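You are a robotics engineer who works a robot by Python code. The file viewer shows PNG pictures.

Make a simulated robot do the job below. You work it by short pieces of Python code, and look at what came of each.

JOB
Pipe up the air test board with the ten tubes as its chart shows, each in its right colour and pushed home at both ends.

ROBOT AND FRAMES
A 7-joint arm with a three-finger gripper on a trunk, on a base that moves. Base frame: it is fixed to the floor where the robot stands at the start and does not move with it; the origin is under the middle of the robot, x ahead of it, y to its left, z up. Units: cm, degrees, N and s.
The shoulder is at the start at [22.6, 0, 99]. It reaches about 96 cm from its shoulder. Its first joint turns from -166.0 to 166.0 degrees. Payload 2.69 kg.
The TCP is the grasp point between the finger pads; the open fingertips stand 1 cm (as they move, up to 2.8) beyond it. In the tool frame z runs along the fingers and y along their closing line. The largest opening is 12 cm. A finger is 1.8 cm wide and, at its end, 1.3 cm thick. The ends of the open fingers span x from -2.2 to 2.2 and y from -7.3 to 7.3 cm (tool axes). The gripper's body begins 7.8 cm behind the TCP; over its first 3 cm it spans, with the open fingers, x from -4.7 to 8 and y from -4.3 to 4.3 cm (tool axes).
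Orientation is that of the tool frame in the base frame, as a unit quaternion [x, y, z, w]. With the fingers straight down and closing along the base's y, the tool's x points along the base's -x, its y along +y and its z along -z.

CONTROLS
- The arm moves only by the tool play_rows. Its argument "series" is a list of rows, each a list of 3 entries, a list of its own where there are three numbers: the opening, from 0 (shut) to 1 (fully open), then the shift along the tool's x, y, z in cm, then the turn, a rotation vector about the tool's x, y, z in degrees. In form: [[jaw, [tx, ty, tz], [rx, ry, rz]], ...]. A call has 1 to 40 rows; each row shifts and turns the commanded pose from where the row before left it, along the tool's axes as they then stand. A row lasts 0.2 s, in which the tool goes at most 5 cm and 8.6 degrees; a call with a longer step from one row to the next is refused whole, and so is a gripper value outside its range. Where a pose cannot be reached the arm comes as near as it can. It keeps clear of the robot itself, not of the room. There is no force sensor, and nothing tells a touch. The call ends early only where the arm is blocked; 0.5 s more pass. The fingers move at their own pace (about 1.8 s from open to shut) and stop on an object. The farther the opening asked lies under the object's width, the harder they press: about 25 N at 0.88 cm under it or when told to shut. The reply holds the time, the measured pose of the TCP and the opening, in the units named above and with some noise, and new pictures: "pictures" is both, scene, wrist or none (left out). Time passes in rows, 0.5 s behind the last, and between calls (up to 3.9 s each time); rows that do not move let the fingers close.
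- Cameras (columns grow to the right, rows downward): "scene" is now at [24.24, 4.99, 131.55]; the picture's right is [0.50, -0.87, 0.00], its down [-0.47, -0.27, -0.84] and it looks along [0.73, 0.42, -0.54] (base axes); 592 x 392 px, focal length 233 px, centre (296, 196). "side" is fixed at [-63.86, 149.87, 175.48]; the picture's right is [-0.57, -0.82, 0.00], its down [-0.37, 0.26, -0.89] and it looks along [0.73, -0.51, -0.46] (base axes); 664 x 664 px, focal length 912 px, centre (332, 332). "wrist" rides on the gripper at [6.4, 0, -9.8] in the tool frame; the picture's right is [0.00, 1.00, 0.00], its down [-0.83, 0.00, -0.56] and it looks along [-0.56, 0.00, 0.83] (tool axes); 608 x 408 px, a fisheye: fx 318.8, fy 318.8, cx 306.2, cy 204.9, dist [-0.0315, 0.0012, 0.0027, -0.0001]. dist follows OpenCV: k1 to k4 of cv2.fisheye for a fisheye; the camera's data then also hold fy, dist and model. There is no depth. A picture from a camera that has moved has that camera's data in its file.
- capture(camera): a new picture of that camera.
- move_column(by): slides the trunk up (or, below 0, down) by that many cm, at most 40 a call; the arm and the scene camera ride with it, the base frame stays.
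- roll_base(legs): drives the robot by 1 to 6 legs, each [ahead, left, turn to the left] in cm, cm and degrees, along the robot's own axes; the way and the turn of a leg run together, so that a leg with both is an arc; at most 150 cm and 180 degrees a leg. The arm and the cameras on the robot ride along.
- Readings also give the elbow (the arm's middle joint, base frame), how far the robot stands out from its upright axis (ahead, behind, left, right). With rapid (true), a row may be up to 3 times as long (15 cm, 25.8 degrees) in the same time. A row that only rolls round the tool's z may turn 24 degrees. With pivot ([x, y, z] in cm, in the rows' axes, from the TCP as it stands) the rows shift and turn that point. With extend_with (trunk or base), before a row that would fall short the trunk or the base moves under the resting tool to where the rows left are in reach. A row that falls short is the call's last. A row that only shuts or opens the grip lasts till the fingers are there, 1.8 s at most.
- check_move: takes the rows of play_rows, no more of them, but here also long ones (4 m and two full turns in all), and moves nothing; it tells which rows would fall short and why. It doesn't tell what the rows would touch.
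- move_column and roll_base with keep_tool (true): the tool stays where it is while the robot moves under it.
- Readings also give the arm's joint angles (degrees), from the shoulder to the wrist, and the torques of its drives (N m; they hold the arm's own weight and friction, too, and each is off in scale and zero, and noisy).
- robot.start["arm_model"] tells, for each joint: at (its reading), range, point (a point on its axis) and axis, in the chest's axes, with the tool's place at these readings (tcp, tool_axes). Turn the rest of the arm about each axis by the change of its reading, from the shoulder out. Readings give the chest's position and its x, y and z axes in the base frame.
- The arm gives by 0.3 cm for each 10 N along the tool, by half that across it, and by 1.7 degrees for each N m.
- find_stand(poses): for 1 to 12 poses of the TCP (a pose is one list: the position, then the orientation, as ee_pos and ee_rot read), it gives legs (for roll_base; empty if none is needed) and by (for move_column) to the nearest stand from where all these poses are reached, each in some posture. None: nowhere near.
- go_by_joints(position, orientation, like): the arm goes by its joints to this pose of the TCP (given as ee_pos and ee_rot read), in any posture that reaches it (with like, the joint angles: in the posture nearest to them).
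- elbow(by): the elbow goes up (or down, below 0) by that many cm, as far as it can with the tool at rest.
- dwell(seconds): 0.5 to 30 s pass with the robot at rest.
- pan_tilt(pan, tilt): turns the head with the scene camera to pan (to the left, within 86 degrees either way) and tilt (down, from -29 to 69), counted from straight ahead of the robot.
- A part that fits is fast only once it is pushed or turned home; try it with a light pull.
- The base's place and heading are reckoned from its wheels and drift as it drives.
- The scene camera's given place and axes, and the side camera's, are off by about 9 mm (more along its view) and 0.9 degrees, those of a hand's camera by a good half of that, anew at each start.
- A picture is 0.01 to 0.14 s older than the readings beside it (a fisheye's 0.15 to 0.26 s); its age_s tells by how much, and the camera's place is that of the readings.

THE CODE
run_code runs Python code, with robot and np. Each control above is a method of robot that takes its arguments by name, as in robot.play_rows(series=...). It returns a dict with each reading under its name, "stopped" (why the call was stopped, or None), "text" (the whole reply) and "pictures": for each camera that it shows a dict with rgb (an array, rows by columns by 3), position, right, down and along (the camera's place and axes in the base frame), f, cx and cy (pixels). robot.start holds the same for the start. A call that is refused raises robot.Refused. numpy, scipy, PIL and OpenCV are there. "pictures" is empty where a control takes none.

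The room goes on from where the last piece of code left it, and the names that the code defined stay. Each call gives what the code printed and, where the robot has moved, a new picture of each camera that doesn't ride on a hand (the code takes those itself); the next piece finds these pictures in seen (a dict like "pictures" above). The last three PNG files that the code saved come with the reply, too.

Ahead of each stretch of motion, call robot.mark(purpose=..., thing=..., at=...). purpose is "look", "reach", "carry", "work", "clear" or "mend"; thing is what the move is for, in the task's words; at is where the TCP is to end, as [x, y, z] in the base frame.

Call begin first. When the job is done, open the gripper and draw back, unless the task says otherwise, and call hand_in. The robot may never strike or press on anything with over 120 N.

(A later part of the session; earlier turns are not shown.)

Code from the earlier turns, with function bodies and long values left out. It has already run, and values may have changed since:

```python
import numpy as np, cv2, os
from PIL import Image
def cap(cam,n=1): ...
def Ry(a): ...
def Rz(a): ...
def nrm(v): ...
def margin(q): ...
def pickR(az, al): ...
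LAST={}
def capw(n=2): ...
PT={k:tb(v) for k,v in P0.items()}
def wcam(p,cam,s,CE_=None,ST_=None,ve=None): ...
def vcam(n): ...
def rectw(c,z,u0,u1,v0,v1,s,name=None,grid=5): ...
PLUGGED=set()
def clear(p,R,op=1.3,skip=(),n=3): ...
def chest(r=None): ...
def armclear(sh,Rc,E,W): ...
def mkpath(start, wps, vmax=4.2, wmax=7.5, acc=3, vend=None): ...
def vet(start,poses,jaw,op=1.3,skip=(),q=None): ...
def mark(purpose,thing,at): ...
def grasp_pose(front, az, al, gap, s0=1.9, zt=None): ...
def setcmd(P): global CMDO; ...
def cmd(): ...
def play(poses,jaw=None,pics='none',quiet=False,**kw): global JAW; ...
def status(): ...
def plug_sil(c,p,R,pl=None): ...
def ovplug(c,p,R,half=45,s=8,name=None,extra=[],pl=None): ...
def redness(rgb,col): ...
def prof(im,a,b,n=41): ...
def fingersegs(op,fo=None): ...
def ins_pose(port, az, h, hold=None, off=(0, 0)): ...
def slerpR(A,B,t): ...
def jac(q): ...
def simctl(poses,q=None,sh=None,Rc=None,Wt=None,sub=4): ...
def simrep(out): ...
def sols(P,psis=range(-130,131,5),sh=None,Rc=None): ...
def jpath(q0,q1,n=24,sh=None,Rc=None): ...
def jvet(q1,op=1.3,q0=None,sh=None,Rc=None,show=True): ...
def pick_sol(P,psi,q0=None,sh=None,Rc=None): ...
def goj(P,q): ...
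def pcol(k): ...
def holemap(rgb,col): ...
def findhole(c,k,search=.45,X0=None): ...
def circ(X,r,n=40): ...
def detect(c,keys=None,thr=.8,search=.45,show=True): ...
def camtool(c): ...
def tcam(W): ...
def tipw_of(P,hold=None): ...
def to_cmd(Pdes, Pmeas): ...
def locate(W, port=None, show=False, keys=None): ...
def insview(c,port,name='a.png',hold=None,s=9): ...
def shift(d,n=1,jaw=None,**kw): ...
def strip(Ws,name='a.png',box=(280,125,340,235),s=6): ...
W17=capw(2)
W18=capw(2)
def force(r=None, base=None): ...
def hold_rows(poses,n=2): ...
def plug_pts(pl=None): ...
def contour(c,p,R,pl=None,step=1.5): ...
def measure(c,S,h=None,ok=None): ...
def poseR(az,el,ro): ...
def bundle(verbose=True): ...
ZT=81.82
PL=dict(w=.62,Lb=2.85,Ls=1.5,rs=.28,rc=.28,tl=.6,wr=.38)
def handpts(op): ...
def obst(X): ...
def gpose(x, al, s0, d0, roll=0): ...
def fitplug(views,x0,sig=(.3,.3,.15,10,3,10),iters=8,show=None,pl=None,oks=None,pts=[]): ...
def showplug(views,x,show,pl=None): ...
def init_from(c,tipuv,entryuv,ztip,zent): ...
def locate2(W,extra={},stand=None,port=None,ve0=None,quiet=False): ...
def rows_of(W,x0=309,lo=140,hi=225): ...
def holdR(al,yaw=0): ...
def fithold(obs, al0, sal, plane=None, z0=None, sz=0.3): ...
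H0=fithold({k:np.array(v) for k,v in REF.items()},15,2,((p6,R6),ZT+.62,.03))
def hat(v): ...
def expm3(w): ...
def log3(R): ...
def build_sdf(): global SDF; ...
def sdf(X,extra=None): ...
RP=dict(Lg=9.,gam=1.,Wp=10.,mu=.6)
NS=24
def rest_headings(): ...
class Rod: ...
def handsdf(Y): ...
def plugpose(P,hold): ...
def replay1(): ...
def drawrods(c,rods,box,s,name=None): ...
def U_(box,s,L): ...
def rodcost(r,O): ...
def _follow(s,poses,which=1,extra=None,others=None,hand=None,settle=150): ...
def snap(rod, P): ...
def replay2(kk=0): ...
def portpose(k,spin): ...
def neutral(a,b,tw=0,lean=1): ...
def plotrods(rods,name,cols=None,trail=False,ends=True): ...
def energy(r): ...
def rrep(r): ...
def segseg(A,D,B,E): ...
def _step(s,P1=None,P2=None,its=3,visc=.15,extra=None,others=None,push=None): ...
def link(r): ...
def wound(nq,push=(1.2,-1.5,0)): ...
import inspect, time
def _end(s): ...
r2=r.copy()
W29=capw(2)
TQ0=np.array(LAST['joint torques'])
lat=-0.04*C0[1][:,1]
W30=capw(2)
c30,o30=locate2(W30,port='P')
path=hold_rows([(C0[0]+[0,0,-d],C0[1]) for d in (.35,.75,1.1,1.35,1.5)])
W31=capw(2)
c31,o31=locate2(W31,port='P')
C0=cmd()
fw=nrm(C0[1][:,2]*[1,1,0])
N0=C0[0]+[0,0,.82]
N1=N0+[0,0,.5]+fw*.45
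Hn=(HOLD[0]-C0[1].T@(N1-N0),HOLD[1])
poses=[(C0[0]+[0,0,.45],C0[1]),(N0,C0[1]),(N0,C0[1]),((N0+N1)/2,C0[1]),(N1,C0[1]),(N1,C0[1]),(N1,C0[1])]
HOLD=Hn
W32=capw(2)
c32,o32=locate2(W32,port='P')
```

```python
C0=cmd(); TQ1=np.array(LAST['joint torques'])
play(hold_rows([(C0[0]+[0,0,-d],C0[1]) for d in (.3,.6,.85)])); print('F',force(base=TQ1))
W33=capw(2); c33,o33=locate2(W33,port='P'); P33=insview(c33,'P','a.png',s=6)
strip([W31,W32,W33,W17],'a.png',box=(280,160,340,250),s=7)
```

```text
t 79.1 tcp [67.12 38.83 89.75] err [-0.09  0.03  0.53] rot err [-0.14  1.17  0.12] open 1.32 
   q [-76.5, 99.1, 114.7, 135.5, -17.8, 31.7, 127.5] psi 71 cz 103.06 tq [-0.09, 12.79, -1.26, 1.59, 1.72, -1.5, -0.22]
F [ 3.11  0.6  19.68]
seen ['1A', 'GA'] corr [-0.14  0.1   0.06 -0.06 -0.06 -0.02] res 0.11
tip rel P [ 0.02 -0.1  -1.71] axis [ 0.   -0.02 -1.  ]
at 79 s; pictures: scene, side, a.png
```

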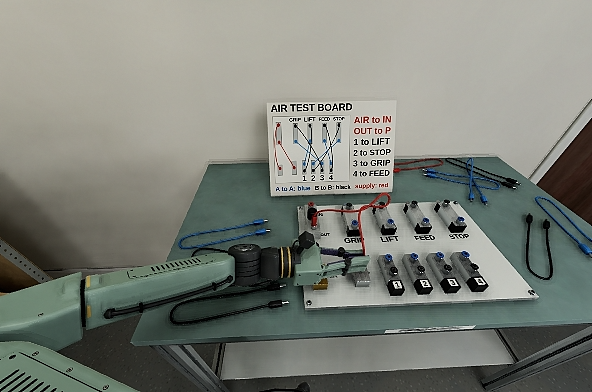

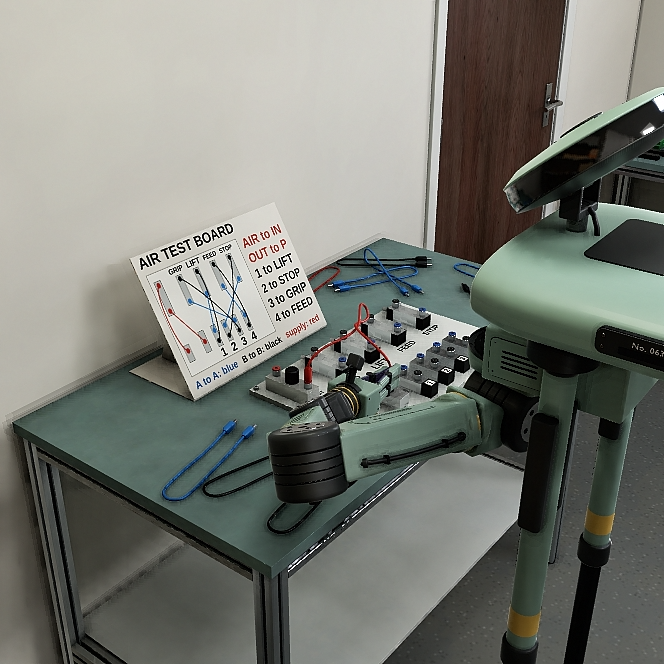

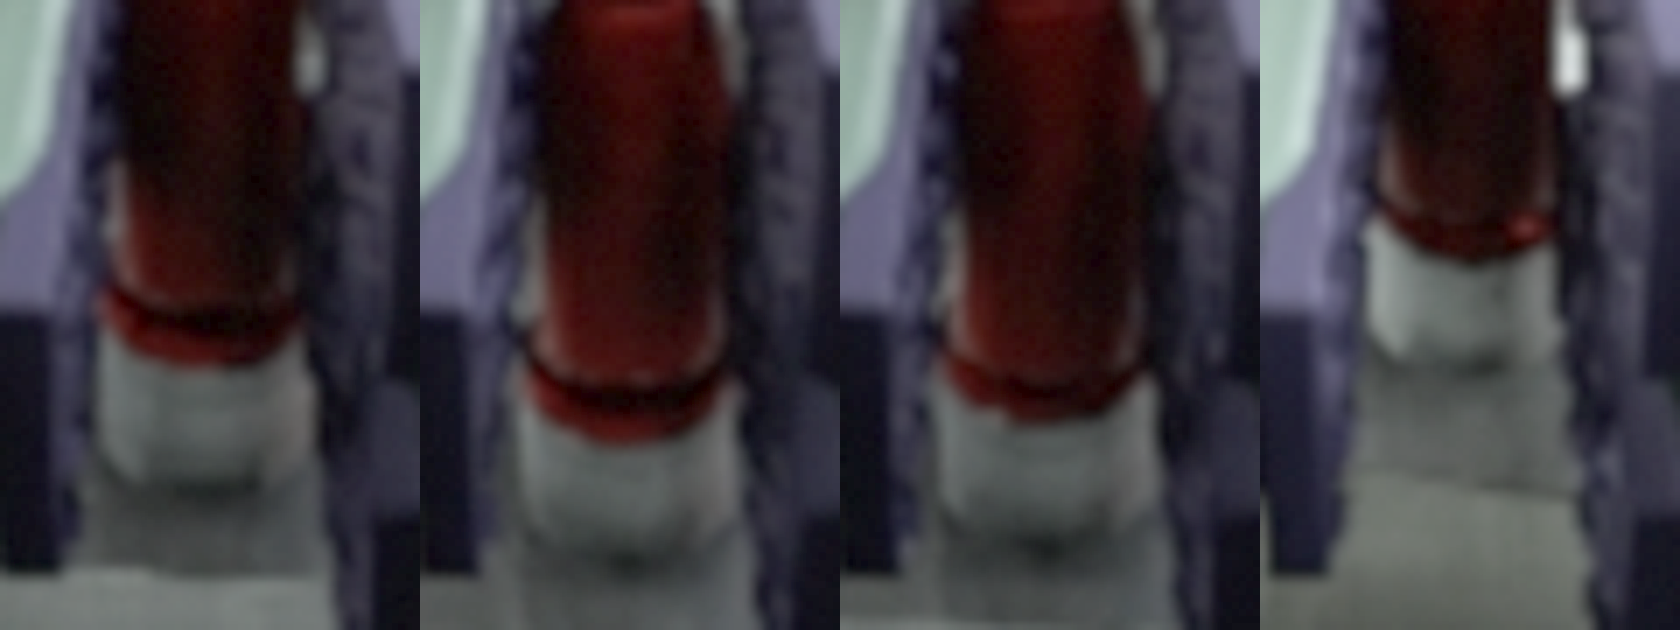

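```python
C0=cmd()
play(hold_rows([(C0[0]+[0,0,d],C0[1]) for d in (.4,.7,.88)])); print('F',force(base=TQ1))
W34=capw(2); c34,o34=locate2(W34,port='P')
strip([W32,W33,W34],'a.png',box=(280,160,340,250),s=7)
```

```text
t 80.2 tcp [67.22 38.76 89.83] err [ 0.02 -0.05 -0.27] rot err [-0.15 -0.29 -0.17] open 1.32 
   q [-76.4, 100.7, 113.9, 136.1, -17.9, 30.9, 126.2] psi 70 cz 103.03 tq [-1.17, 8.75, -12.74, 2.66, -1.91, 2.37, -0.03]
F [ -1.73  -0.33 -10.83]
seen ['GA'] corr [-0.01  0.06 -0.   -0.03 -0.01 -0.02] res 0.03
at 80 s; pictures: scene, side, a.png
```

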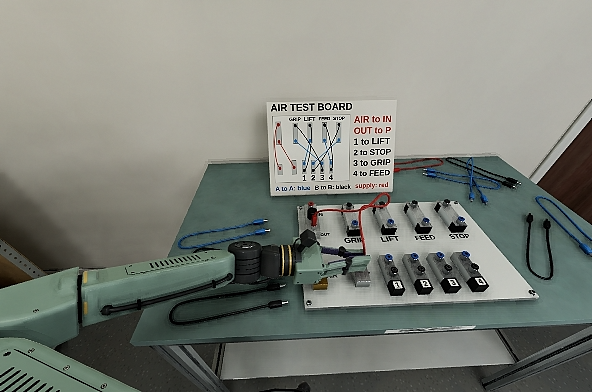

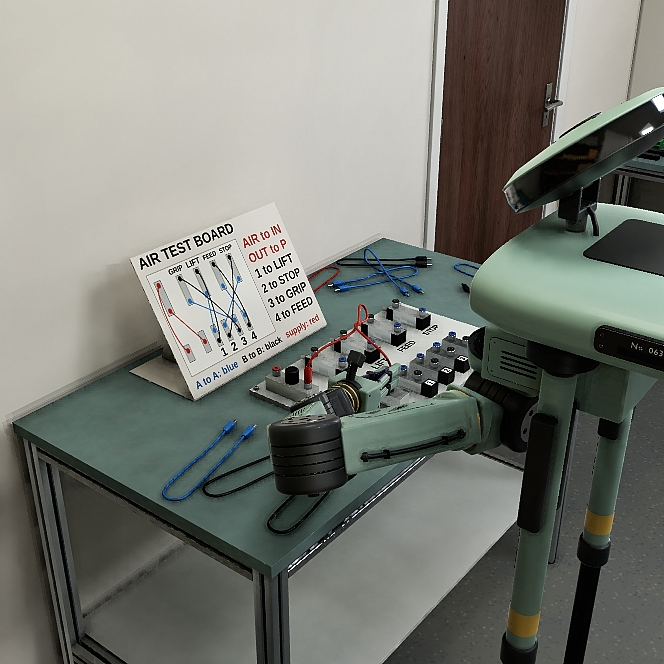

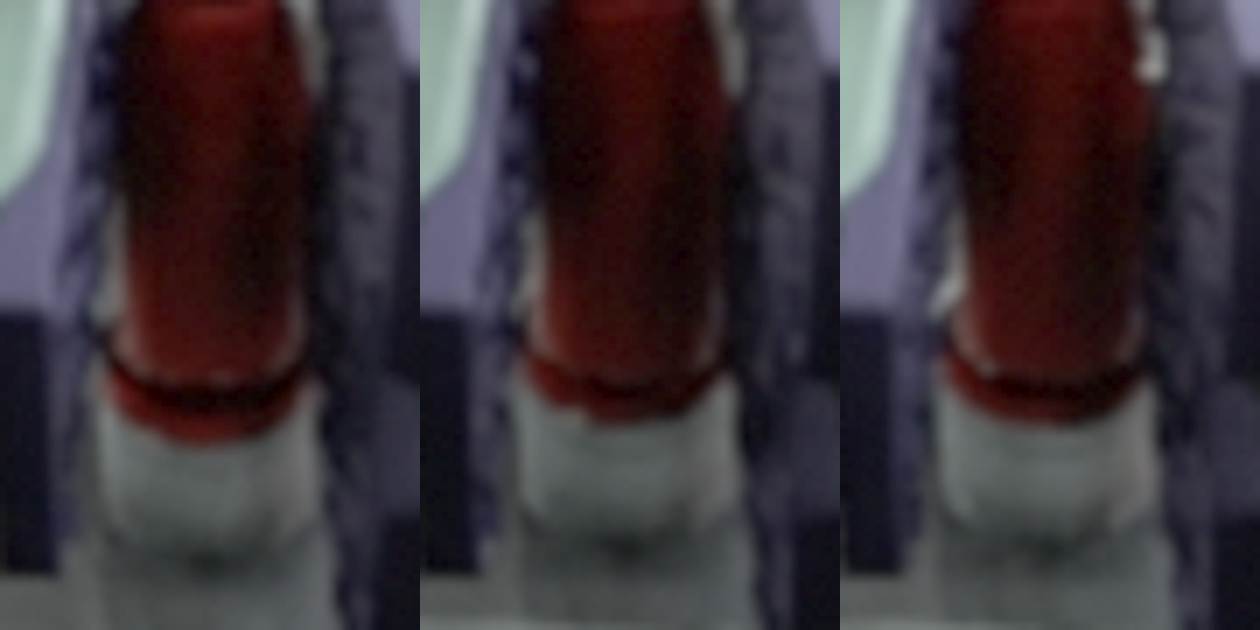

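```python
PLUGGED.add('P')
RP.update(Lg=12.,gam=1.0)
TUBES={'R1':r2}
def others_of(skip=()):
    A=[];D=[]
    for k,r in TUBES.items():
        if k in skip: continue
        X=r.pts() if hasattr(r,'pts') else r
        if hasattr(r,'pts'): X=np.vstack([r.p1,X[:NS+1],r.end()[0]])
        A.append(X[:-1]);D.append(np.diff(X,axis=0))
    return np.vstack(A),np.vstack(D)
H15=H0; print(H15[0],np.degrees(np.arcsin(H15[1][2,0])))
def endrep(r):
    p,R=r.end(); a=R[:,0]; return 'free end front %s az %.0f el %.0f'%(np.round(p,1),np.degrees(np.arctan2(a[1],a[0])),np.degrees(np.arcsin(-a[2])))
def level(tip,az,hold,tilt=0):
    # tool pose with the held stem's tip at tip; tilt: stem leaning back from the vertical (90 = as picked)
    R=pickR(az+180,0); Rp=Rz(az+180)@Ry(90-tilt); Rt=Rp@hold[1].T; return np.array(tip,float)-Rp[:,0]*PL['Ls']-Rt@hold[0],Rt
print(level(PT['GA'],90,H15)[0],ins_pose('GA',90,0,H15)[0])
outs=[]
for side in (1,-1):
    r=Rod(np.array([80,-20,ZT+.62]),poseR(-90,0,0),side); print(side,endrep(r))
    g=level([80,-21.5,ZT+.62],90,H15,90)
    path=mkpath(g,[level([80,-20,105],90,H15,60),level([80,-20,120],90,H15,0)])
    t0=time.time(); r.follow([plugpose(P,H15) for P in path],hand=H15); print(time.time()-t0,endrep(r)); outs.append(r)
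plotrods(outs,'a.png'); Image.open('a.png').crop((900,330,1408,1166)).save('a.png')
for r in outs: print(np.round(r.pts()[:NS+1:3]-r.p1,1).tolist())
```

```text
[-1.86 -0.08  3.68] 14.880162403454193
[80.27 31.79 91.55] [80.27 31.79 91.55]
1 free end front [ 75.8 -20.   82.4] az -90 el -0
0.6009387969970703 free end front [ 75.3 -20.  100.7] az -0 el 68
-1 free end front [ 84.2 -20.   82.4] az -90 el -0
0.5546395778656006 free end front [ 84.7 -20.  100.7] az -180 el 68
[[0.0, 0.0, 2.8], [-3.3, 0.0, 6.9], [-8.7, 0.1, 6.2], [-13.6, 0.1, 3.7], [-17.5, 0.1, 0.2], [-14.5, 0.1, -4.2], [-10.9, 0.1, -8.4], [-8.2, 0.0, -13.2], [-5.8, 0.0, -18.2]]
[[0.0, 0.0, 2.8], [3.3, 0.0, 6.9], [8.7, 0.1, 6.2], [13.6, 0.1, 3.7], [17.5, 0.1, 0.2], [14.5, 0.1, -4.2], [10.9, 0.1, -8.4], [8.2, 0.0, -13.2], [5.8, 0.0, -18.2]]
at 80 s; pictures: a.png
```

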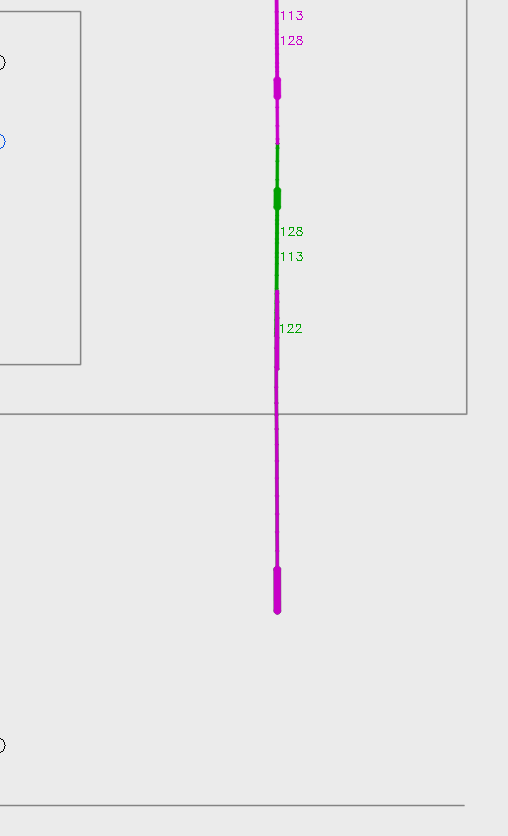

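```python
HANG={1:outs[0],-1:outs[1]}
def moved(r,P):
    r=r.copy(); R0=r.R[0]@Rz(180); dR=P[1]@R0.T; r.R=dR@r.R; r.p1=np.array(P[0],float); r.log=[]; return r
def pr(rods,name='a.png',box=(380,230,1408,1166),**k):
    plotrods(rods,name,**k); Image.open(name).crop(box).save(name)
def simc(r,poses,hold=None,which=1,skip=()):
    hold=hold or H15
    return r.follow([plugpose(P,hold) for P in poses],which,hand=hold,others=others_of(skip))
res=[]
for port in ('GA','SA'):
  for wp in ([[80,-20,108],[80,-8,97]],[[76,-5,108],[78,8,96]],[[70,-25,108],[74,-10,93]],[[80,5,110],[80,10,100]]):
    if port=='SA': wp=[np.array(w)-[0,25,0] for w in wp]
    P0=level(wp[0],90,H15); r=moved(HANG[1],plugpose(P0,H15))
    path=mkpath(P0,[level(w,90,H15) for w in wp[1:]]+[level(PT[port]+[0,-2,4],90,H15),level(PT[port]+[0,0,2],90,H15),level(PT[port]-[0,0,1.5],90,H15)])
    simc(r,path); r.follow([plugpose(path[-1],H15)]); print(port,wp,endrep(r),link(r)); res.append(r)
pr(res,trail=True)
```

```text
GA [[80, -20, 108], [80, -8, 97]] free end front [77.5 19.8 83.4] az -62 el 7 (134, 16)
GA [[76, -5, 108], [78, 8, 96]] free end front [77.3 19.3 83.4] az -63 el 6 (134, 18)
GA [[70, -25, 108], [74, -10, 93]] free end front [73.3  5.2 83.5] az -133 el 11 (-27, 36)
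GA [[80, 5, 110], [80, 10, 100]] free end front [79.1 22.3 83.4] az -55 el 9 (139, 7)
SA [array([ 80, -45, 108]), array([ 80, -33,  97])] free end front [76.4 -7.9 82.5] az -65 el 10 (123, 6)
SA [array([ 76, -30, 108]), array([ 78, -17,  96])] free end front [76.  -7.3 82.5] az -66 el 11 (122, 2)
SA [array([ 70, -50, 108]), array([ 74, -35,  93])] free end front [57.5 -1.5 82.5] az 162 el 9 (-70, 23)
SA [array([ 80, -20, 110]), array([ 80, -15, 100])] free end front [77.  -6.9 82.5] az -63 el 11 (124, 2)
at 80 s; pictures: a.png
```

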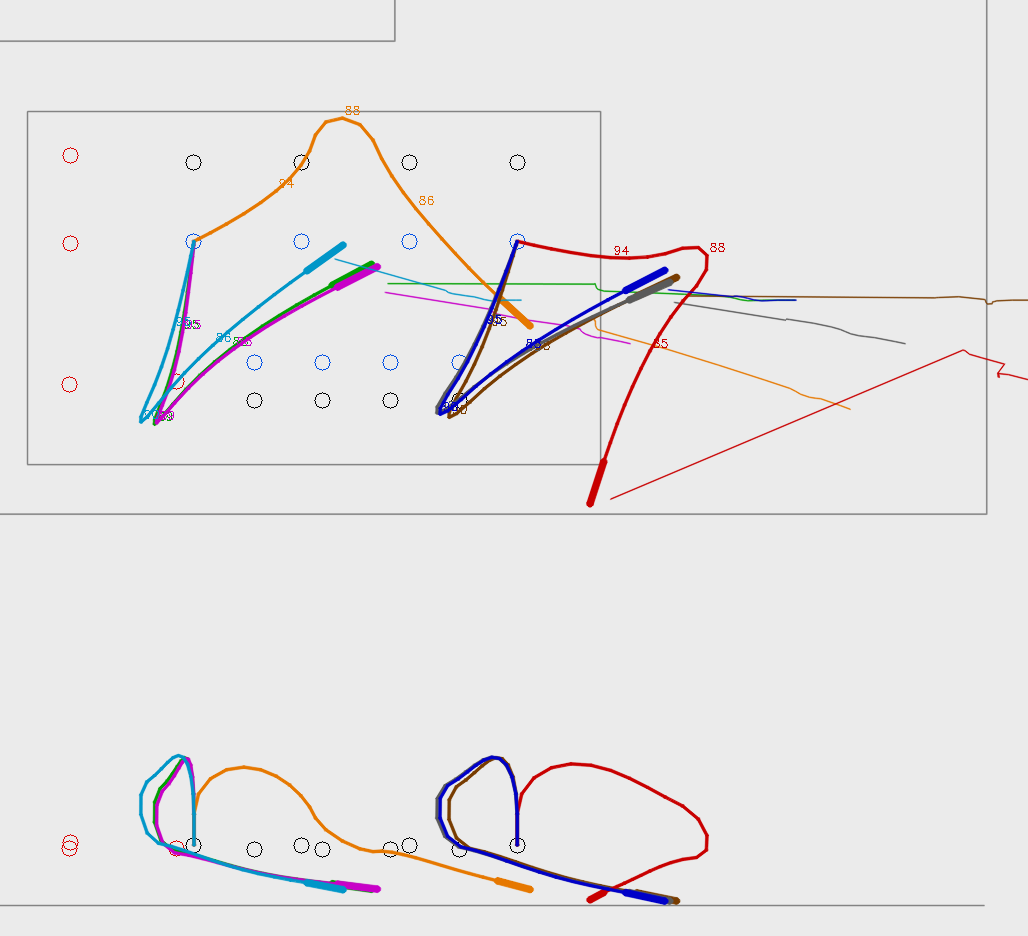

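```python
sh,Rc=chest(); print(sh,np.round(Rc,3),LAST['robot x, y, heading'],[ (k,LAST[k]) for k in LAST if 'stand' in k or 'out' in k])
def standF(u,v,hd,z=103.4): return np.array([u,v,z]),Rz(hd)
def pk(front,az,al=13,z=ZT): return grasp_pose([front[0],front[1],0],az,al,.05,2.0,z)
TP={'3A':ins_pose('3A',75,-1.5,H15),'3B':ins_pose('3B',75,-1.5,H15),'4A':ins_pose('4A',70,-1.5,H15),'4B':ins_pose('4B',70,-1.5,H15),
    '1A':ins_pose('1A',40,-1.5,H15),'1B':ins_pose('1B',40,-1.5,H15),'GA':ins_pose('GA',90,-1.5,H15),'GB':ins_pose('GB',90,-1.5,H15),'SA':ins_pose('SA',90,-1.5,H15),'SB':ins_pose('SB',90,-1.5,H15),
    'p1':pk((66,3),-60,z=82.82),'p2':pk((75,12),-60,z=82.82),'K4':pk((84.5,-20.6),-40),'Bl4':pk((70.2,-29.8),172),'Bl3':pk((92,-12),160),'K3':pk((101.8,-30.3),-145),'Bl2':pk((108.5,0),70)}
for S_ in [(40,-35,40),(38,-30,30),(36,-28,25),(42,-32,35)]:
    sh_,Rc_=standF(*S_); print(S_,'base',np.round(sh_-Rc_@[22.6,0,0],1)[:2])
    for k,P in TP.items():
        L=[(q,psi,armclear(sh_,Rc_,Rc_.T@(E-sh_),Rc_.T@(W-sh_))[0],np.linalg.norm(W-sh_)) for q,psi,E,W in sols(P,[-75,-65,-55],sh_,Rc_) if q[1]>0]
        L=[l for l in L if l[2]>2]
        if not L: print('  ',k,'none'); continue
        b=max(L,key=lambda l:margin(l[0])); print('  ',k,np.round(b[0]).astype(int).tolist(),b[1],'m %.0f cl %.0f d %.0f'%(margin(b[0]),b[2],b[3]))
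```

```text
[ 34.77  53.97 103.03] [[ 1.   -0.02  0.  ]
 [ 0.02  1.   -0.  ]
 [-0.    0.    1.  ]] [-3.41, 55.12, 18.9] [('stands out', [59.2, 30.6, 41.3, 30.6]), ("joints allow a turn about the tool's z of", [120.0, -330.0])]
(40, -35, 40) base [ 22.7 -49.5]
   3A [53, 98, -108, 131, -4, -42, -79] -75 m 16 cl 10 d 36
   3B [50, 98, -108, 135, -3, -48, -78] -75 m 12 cl 10 d 34
   4A [61, 99, -109, 141, -6, -48, -78] -75 m 6 cl 10 d 31
   4B [57, 99, -110, 145, -6, -55, -77] -75 m 2 cl 10 d 28
   1A [12, 96, -106, 105, 17, -88, -73] -75 m 27 cl 9 d 49
   1B [8, 96, -106, 107, 18, -92, -71] -75 m 23 cl 10 d 49
   GA [30, 94, -106, 79, 7, 3, -90] -75 m 30 cl 4 d 60
   GB [27, 92, -106, 63, 2, 16, -86] -75 m 32 cl 4 d 65
   SA [76, 98, -106, 117, 15, 10, -108] -75 m 26 cl 10 d 43
   SB [73, 96, -106, 103, 6, 20, -99] -75 m 28 cl 10 d 50
   p1 [28, 106, -94, 103, -77, 96, -7] -75 m 18 cl 18 d 50
   p2 [15, 103, -99, 71, 100, -98, 154] -75 m 17 cl 17 d 63
   K4 [72, 106, -92, 117, 93, -88, 125] -75 m 18 cl 19 d 43
   Bl4 [98, 107, -90, 127, 116, -84, -107] -75 m 17 cl 20 d 39
   Bl3 [56, 102, -100, 70, 117, -89, -108] -75 m 22 cl 18 d 63
   K3 [53, 103, -112, 45, -67, 97, -7] -65 m 18 cl 12 d 69
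   Bl2 [32, 98, -104, 30, 113, -79, -33] -75 m 26 cl 14 d 71
(38, -30, 30) base [ 18.4 -41.3]
   3A [53, 98, -108, 135, -7, -36, -79] -75 m 12 cl 10 d 34
   3B [50, 99, -109, 140, -7, -42, -78] -75 m 7 cl 10 d 31
   4A [62, 99, -110, 144, -9, -40, -78] -75 m 3 cl 10 d 29
   4B none
   1A [10, 97, -107, 114, 15, -89, -72] -75 m 26 cl 9 d 45
   1B [6, 97, -107, 116, 16, -94, -70] -75 m 21 cl 10 d 44
   GA [28, 95, -106, 85, 12, 5, -97] -75 m 29 cl 4 d 58
   GB [25, 93, -106, 69, 3, 17, -89] -75 m 31 cl 4 d 63
   SA [73, 97, -106, 116, 7, 17, -102] -75 m 27 cl 10 d 44
   SB [68, 96, -106, 102, 3, 26, -98] -75 m 28 cl 10 d 51
   p1 [27, 106, -93, 110, -77, 95, -8] -75 m 18 cl 18 d 47
   p2 [14, 104, -98, 81, -80, 97, -25] -75 m 18 cl 17 d 59
   K4 [70, 106, -92, 118, 92, -87, 118] -75 m 18 cl 20 d 43
   Bl4 [94, 107, -91, 123, 115, -86, -115] -75 m 17 cl 21 d 40
   Bl3 [50, 102, -100, 68, 117, -91, -114] -75 m 22 cl 19 d 64
   K3 [41, 104, -123, 35, -59, 96, -17] -55 m 19 cl 12 d 71
   Bl2 [26, 98, -104, 29, 114, -80, -38] -75 m 26 cl 15 d 71
(36, -28, 25) base [ 15.5 -37.6]
   3A [52, 98, -108, 135, -9, -31, -78] -75 m 12 cl 10 d 34
   3B [51, 99, -109, 140, -8, -37, -78] -75 m 7 cl 10 d 32
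   4A [62, 99, -109, 143, -11, -34, -79] -75 m 4 cl 10 d 29
   4B none
   1A [9, 97, -107, 117, 14, -87, -72] -75 m 27 cl 9 d 44
   1B [6, 97, -107, 119, 15, -92, -71] -75 m 23 cl 10 d 43
   GA [26, 95, -106, 84, 9, 8, -95] -75 m 29 cl 4 d 58
   GB [22, 93, -106, 67, 3, 20, -89] -75 m 31 cl 4 d 64
   SA [70, 97, -106, 113, 4, 22, -100] -75 m 27 cl 10 d 46
   SB [64, 96, -106, 98, 2, 31, -97] -75 m 28 cl 10 d 52
   p1 [26, 107, -92, 111, -78, 95, -11] -75 m 17 cl 18 d 46
   p2 [13, 104, -98, 82, 99, -96, 153] -75 m 19 cl 17 d 59
   K4 [67, 106, -93, 115, 92, -86, 114] -75 m 18 cl 21 d 45
   Bl4 [89, 106, -92, 119, 115, -87, -120] -75 m 18 cl 21 d 43
   Bl3 [44, 102, -101, 63, 117, -92, -118] -75 m 22 cl 19 d 65
   K3 none
   Bl2 none
(42, -32, 35) base [ 23.5 -45. ]
   3A [51, 99, -108, 138, -5, -44, -78] -75 m 9 cl 10 d 33
   3B [48, 99, -109, 141, -5, -51, -78] -75 m 6 cl 10 d 30
   4A none
   4B none
   1A [8, 97, -106, 112, 17, -93, -71] -75 m 22 cl 8 d 46
   1B [2, 105, -113, 113, 24, -94, -61] -65 m 19 cl 11 d 46
   GA [30, 95, -106, 88, -28, -2, -56] -75 m 29 cl 4 d 57
   GB [29, 93, -106, 74, 4, 10, -89] -75 m 31 cl 4 d 62
   SA [77, 98, -106, 123, 15, 10, -109] -75 m 24 cl 10 d 41
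   SB [73, 97, -106, 109, 6, 19, -100] -75 m 27 cl 10 d 47
   p1 [26, 106, -93, 110, -76, 95, -2] -75 m 18 cl 18 d 47
   p2 [15, 104, -98, 82, -79, 97, -20] -75 m 18 cl 17 d 59
   K4 [73, 107, -91, 123, 93, -88, 125] -75 m 17 cl 19 d 40
   Bl4 [100, 107, -89, 131, 116, -84, -109] -75 m 16 cl 20 d 36
   Bl3 [57, 103, -99, 78, 117, -88, -106] -75 m 21 cl 18 d 60
   K3 [56, 105, -110, 56, -67, 95, -4] -65 m 19 cl 12 d 67
   Bl2 [38, 100, -102, 49, 111, -76, -26] -75 m 24 cl 14 d 68
at 80 s; pictures: none, as the robot has not moved
```

```python
def azel(R): a=R[:,0]; return np.degrees(np.arctan2(a[1],a[0])),np.degrees(np.arcsin(-a[2]))
def second(r,port,h2,wps=(),wind=0,lift=8,skip=(),hold=None):
    # idealised second pick and carry; wps: (tip, heading, tilt)
    hold=hold or H15; r=r.copy(); r.log=[]; p,R=r.end(); az,el=azel(R); Rp=poseR(az,el,0)
    K=snap(r,(p,Rp)); r.follow([(p,Rp@K)],2,settle=20,others=others_of(skip)); h=(hold[0],hold[1]@K)
    tip=p+Rp[:,0]*1.5; h0=az+180; h0=h2+(h0-h2+180)%360-180+wind
    g=level(tip,h0,hold,90-el); W=[level(tip+[0,0,lift],h0+(h2-h0)*.25,hold,70)]
    n=len(wps)
    for i,(t,hh,tl) in enumerate(wps): W.append(level(t,h0+(h2-h0)*(.25+.75*(i+1)/n) if hh is None else hh,hold,tl))
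    W+=[level(PT[port]+[0,0,3],h2,hold),level(PT[port]-[0,0,1.5],h2,hold)]
    path=mkpath(g,W); simc(r,path,h,2,skip); r.follow([plugpose(path[-1],h)],2,others=others_of(skip)); return r
def first(side,port,h1,wp,hold=None):
    hold=hold or H15; P0=level(wp[0],h1,hold); r=moved(HANG[side],plugpose(P0,hold))
    path=mkpath(P0,[level(w,h1,hold) for w in wp[1:]]+[level(PT[port]+[0,0,3],h1,hold),level(PT[port]-[0,0,1.5],h1,hold)])
    simc(r,path,hold); r.follow([plugpose(path[-1],hold)],others=others_of()); return r
res=[];fin=[]
for side,h1,wp in [(1,80,[[72,-2,108],[71,5,97]]),(1,80,[[72,-10,108],[71,-2,95]]),(1,55,[[72,-4,108],[71,4,96]]),(1,100,[[74,-6,108],[72,4,96]]),(-1,80,[[68,-6,108],[68,3,96]])]:
    r=first(side,'3A',h1,wp); f=second(r,'GA',90,[([78,10,98],None,25),([80,26,94],90,0)])
    print(side,h1,wp,endrep(r),link(r),'->',link(f),rrep(f)); res.append(r); fin.append(f)
pr(res,'a.png',trail=True); pr(fin+[r2],'b.png',box=(380,330,1100,1166))
```

```text
1 80 [[72, -2, 108], [71, 5, 97]] free end front [67.   2.4 83.4] az -55 el 8 (139, 27) -> (369, 203) apex [ 82.  21. 101.] minz 94.5 E 755 tw 200
1 80 [[72, -10, 108], [71, -2, 95]] free end front [66.9 -4.6 82.4] az -63 el 13 (132, 60) -> (369, 203) apex [ 82.  21. 101.] minz 94.5 E 755 tw 200
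1 55 [[72, -4, 108], [71, 4, 96]] free end front [67.5  2.5 83.4] az -55 el 15 (163, 46) -> (372, 225) apex [ 81.  22. 103.] minz 94.5 E 806 tw 222
1 100 [[74, -6, 108], [72, 4, 96]] free end front [68.5 -2.8 83.1] az -58 el 9 (131, 37) -> (366, 186) apex [ 83.  21. 100.] minz 94.4 E 719 tw 183
-1 80 [[68, -6, 108], [68, 3, 96]] free end front [72.5 -2.8 83.1] az -115 el 9 (-126, -32) -> (22, 14) apex [ 72.  28. 108.] minz 95.1 E 202 tw 10
at 80 s; pictures: a.png, b.png
```

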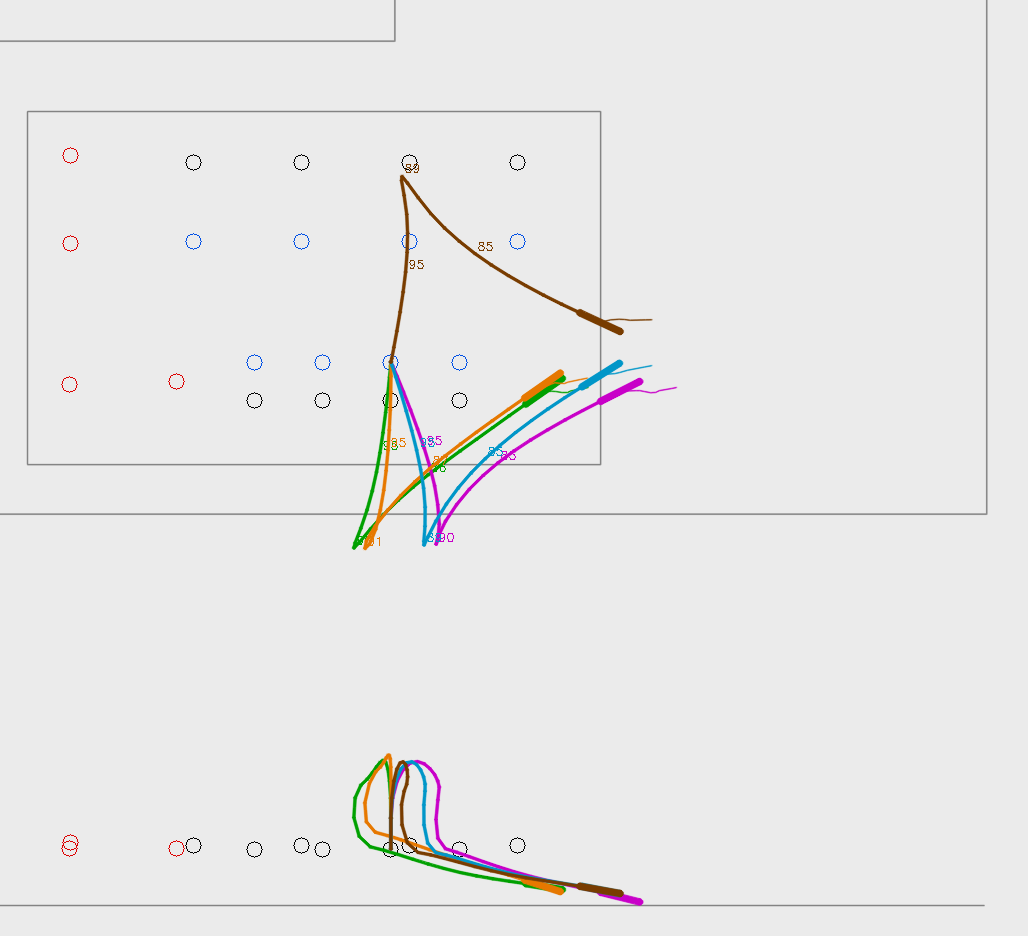

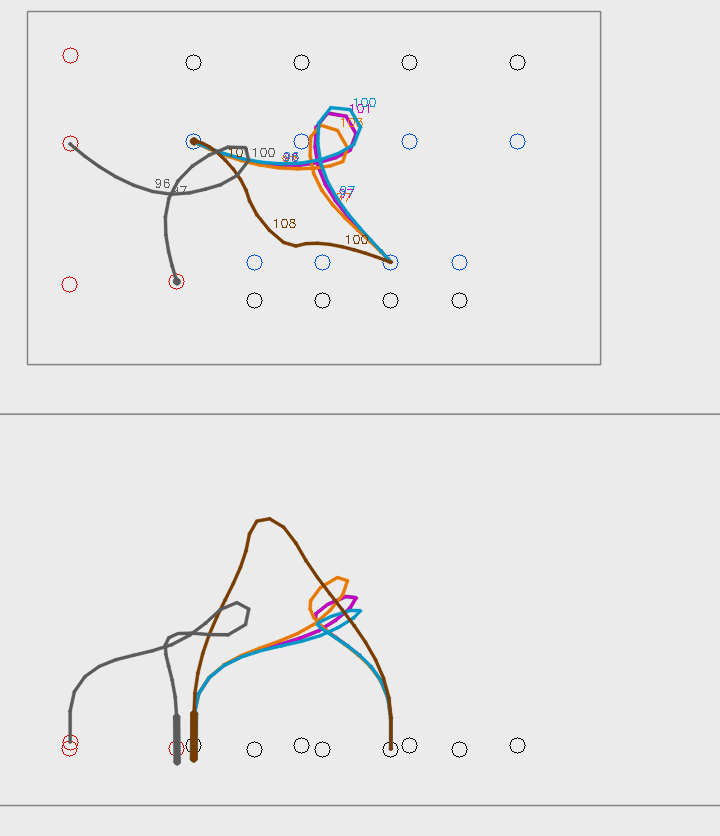

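```python
def pickclear(r,al=13):
    p,R=r.end(); az,el=azel(R); P=gpose(np.r_[p,az,el,0],al,2.0,0.0)
    return [c for c in clear(*P,op=2.6,n=4) if c[2] not in('board','table')][0]
def opt(p1,p2,side,h1,dirn,h2,wps2,dist=17,quiet=False,wind=0):
    d=np.array([np.cos(np.radians(dirn)),np.sin(np.radians(dirn)),0])
    wp=[PT[p1]*[1,1,0]+d*dist+[0,0,108],PT[p1]*[1,1,0]+d*dist*.6+[0,0,97]]
    r=first(side,p1,h1,wp); PLUGGED.add(p1); pc=pickclear(r); PLUGGED.discard(p1)
    f=second(r,p2,h2,wps2,wind=wind)
    if not quiet: print(p1,p2,'side',side,'h1',h1,'from',dirn,'|',endrep(r)[15:],pc,'| h2',h2,'Lk',sum(link(f)),rrep(f))
    return r,f
TUBES={'R1':r2}; PLUGGED={'OUT','P'}
a,fGA=opt('3A','GA',-1,80,-90,90,[([78,10,98],None,25),([80,26,94],90,0)])
TUBES['GA']=fGA; PLUGGED|={'3A','GA'}; res=[a]
for h1,dirn in[(80,-90),(55,-90),(30,-85)]:
    a,fGB=opt('3B','GB',-1,h1,dirn,90,[([82,8,100],None,25),([87,26,95],90,0)]); res.append(a)
    if h1==55: keep=fGB
TUBES['GB']=keep; PLUGGED|={'3B','GB'}
pr(res,'a.png',trail=True); pr(list(TUBES.values()),'b.png',box=(380,330,1100,1166))
res=[]
for side in(1,-1):
  for h1,dirn in[(90,-100),(110,-105),(70,-105)]:
    a,f=opt('LA','1A',side,h1,dirn,40,[([72,8,108],None,25),([60,20,108],None,0),([64,28,97],40,0)]); res.append(a)
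pr(res,'c.png',trail=True)
```

```text
3A GA side -1 h1 80 from -90 | [72.3  2.9 83.5] az -122 el 10 (2.27, 'pair', 'cylS') | h2 90 Lk 36 apex [ 72.  28. 108.] minz 95.1 E 202 tw 10
3B GB side -1 h1 80 from -90 | [67.4  4.  83.5] az -127 el 10 (1.52, 'single', 'valve4') | h2 90 Lk -1 apex [ 74.  28. 105.] minz 95.0 E 360 tw 7
3B GB side -1 h1 55 from -90 | [66.9  2.9 83.5] az -128 el 7 (2.6, 'single', 'valve4') | h2 90 Lk 24 apex [ 74.  28. 105.] minz 95.0 E 382 tw 24
3B GB side -1 h1 30 from -85 | [66.9  1.8 83.5] az -131 el 9 (3.73, 'single', 'valve4') | h2 90 Lk 49 apex [ 74.  28. 105.] minz 95.0 E 414 tw 42
LA 1A side 1 h1 90 from -100 | [73.8  9.5 83.8] az -47 el 38 (-0.23, 'single', 'valve4') | h2 40 Lk 7 apex [ 76.  31. 110.] minz 95.3 E 45 tw 3
LA 1A side 1 h1 110 from -105 | [71.9  9.  84.5] az -65 el 49 (-0.15, 'single', '4A') | h2 40 Lk -14 apex [ 76.  32. 110.] minz 95.3 E 62 tw -2
LA 1A side 1 h1 70 from -105 | [72.4 11.6 84. ] az -42 el 49 (-0.67, 'single', 'valve4') | h2 40 Lk 112 apex [ 78.  35. 108.] minz 95.1 E 146 tw 29
LA 1A side -1 h1 90 from -100 | [81.4 11.3 85. ] az -127 el 15 (-0.4, 'single', 'cylF') | h2 40 Lk -440 apex [ 69.  20. 107.] minz 95.1 E 321 tw -99
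LA 1A side -1 h1 110 from -105 | [81.1 11.3 85.1] az -126 el 14 (-0.35, 'single', 'cylF') | h2 40 Lk -460 apex [ 69.  20. 107.] minz 95.0 E 350 tw -108
LA 1A side -1 h1 70 from -105 | [79.8 10.6 83.6] az -137 el 24 (-0.52, 'single', 'cylF') | h2 40 Lk -421 apex [ 69.  19. 106.] minz 95.1 E 310 tw -85
at 80 s; pictures: a.png, b.png, c.png
```

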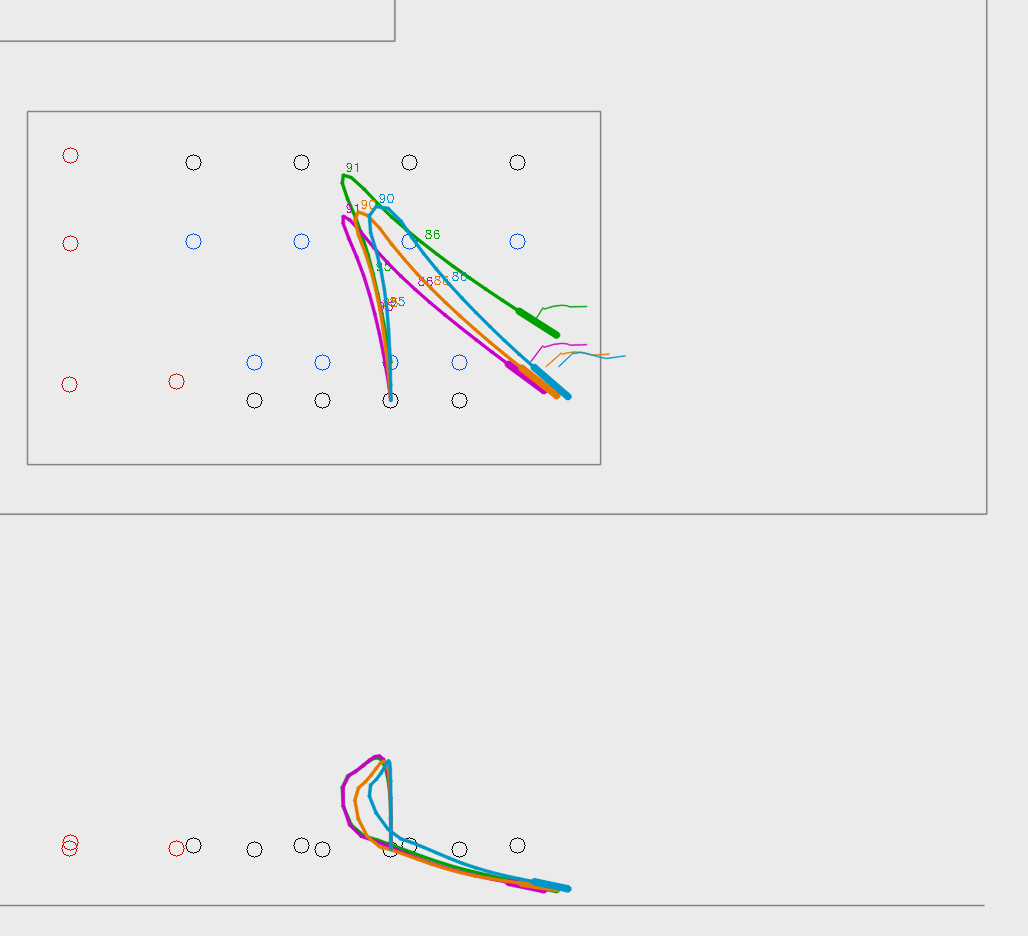

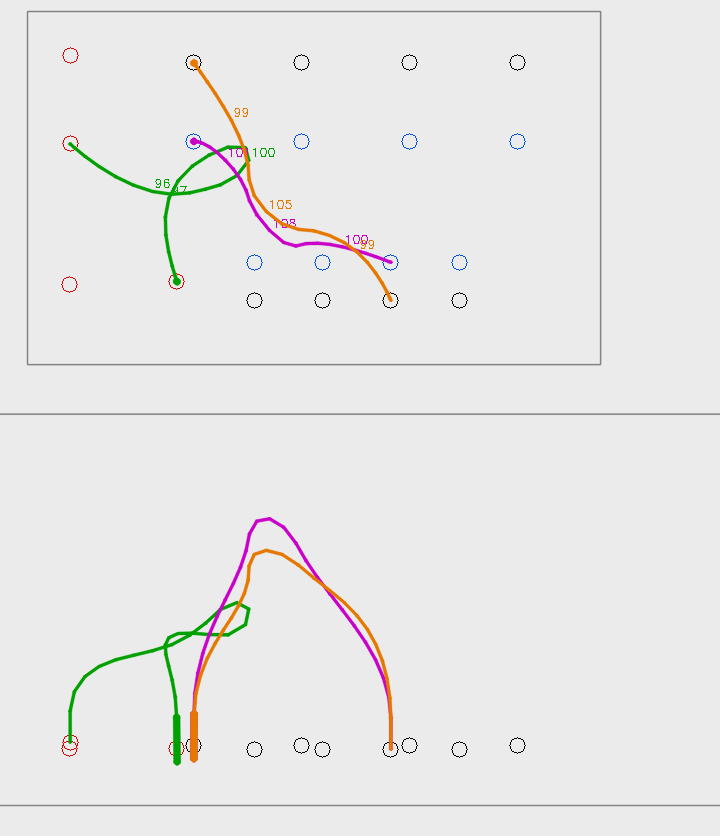

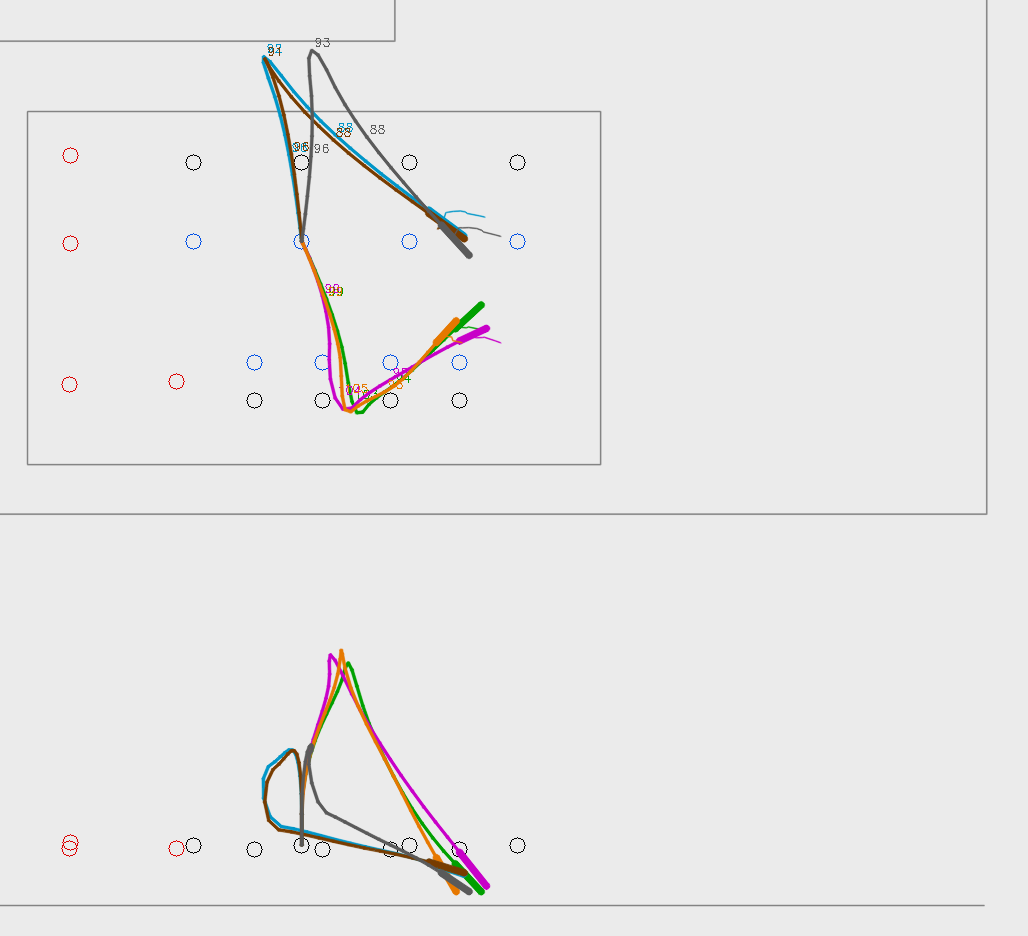

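```python
TUBES={'R1':r2}; PLUGGED={'OUT','P'}
cS=wcam(cap('scene',3),'scene',1); cD=wcam(cap('side',3),'side',0)
ims=[rectw(c,ZT+.62,76,92,52,70,30,None,2) for c in (cS,cD,vcam('W1'))]
Image.fromarray(np.hstack(ims)).save('a.png')
C0=cmd(); bk=-nrm(C0[1][:,2]*[1,1,0])
Pw=(C0[0]+bk*7+[0,0,14],C0[1])
path=mkpath(C0,[(C0[0]+bk*4+[0,0,2],C0[1]),Pw]); o=simctl(path); simrep(o); qw=o[-1][0]
G=pk((82.8,59.3),-75); pre=(G[0]-G[1][:,2]*14,G[1])
for q,psi,E,W in sols(pre,[-70,-60,-45]): print(np.round(q),psi,np.round(E))
Pc=level([81.5,62.7,128],41,H15)
for q,psi,E,W in sols(Pc,[-80,-70,-60]): print('carry',np.round(q),psi,np.round(E),np.round(W))
```

```text
end q [-94. 117.  94. 135. -26.  50. 113.] psi 63 min margin 6.7 max step 6 arm (7.8, 'table') err 0.02
[  37.  119.  -85.  100.  111. -100.  140.] -70 [ 62.  39. 121.]
[ 37. 119. -85. 100. -69. 100. -40.] -70 [ 62.  39. 121.]
carry [ 92. 121. -46. 114. -46.  35.   5.] -80 [ 37.  24. 124.] [ 62.  46. 138.]
at 80 s; pictures: a.png
```

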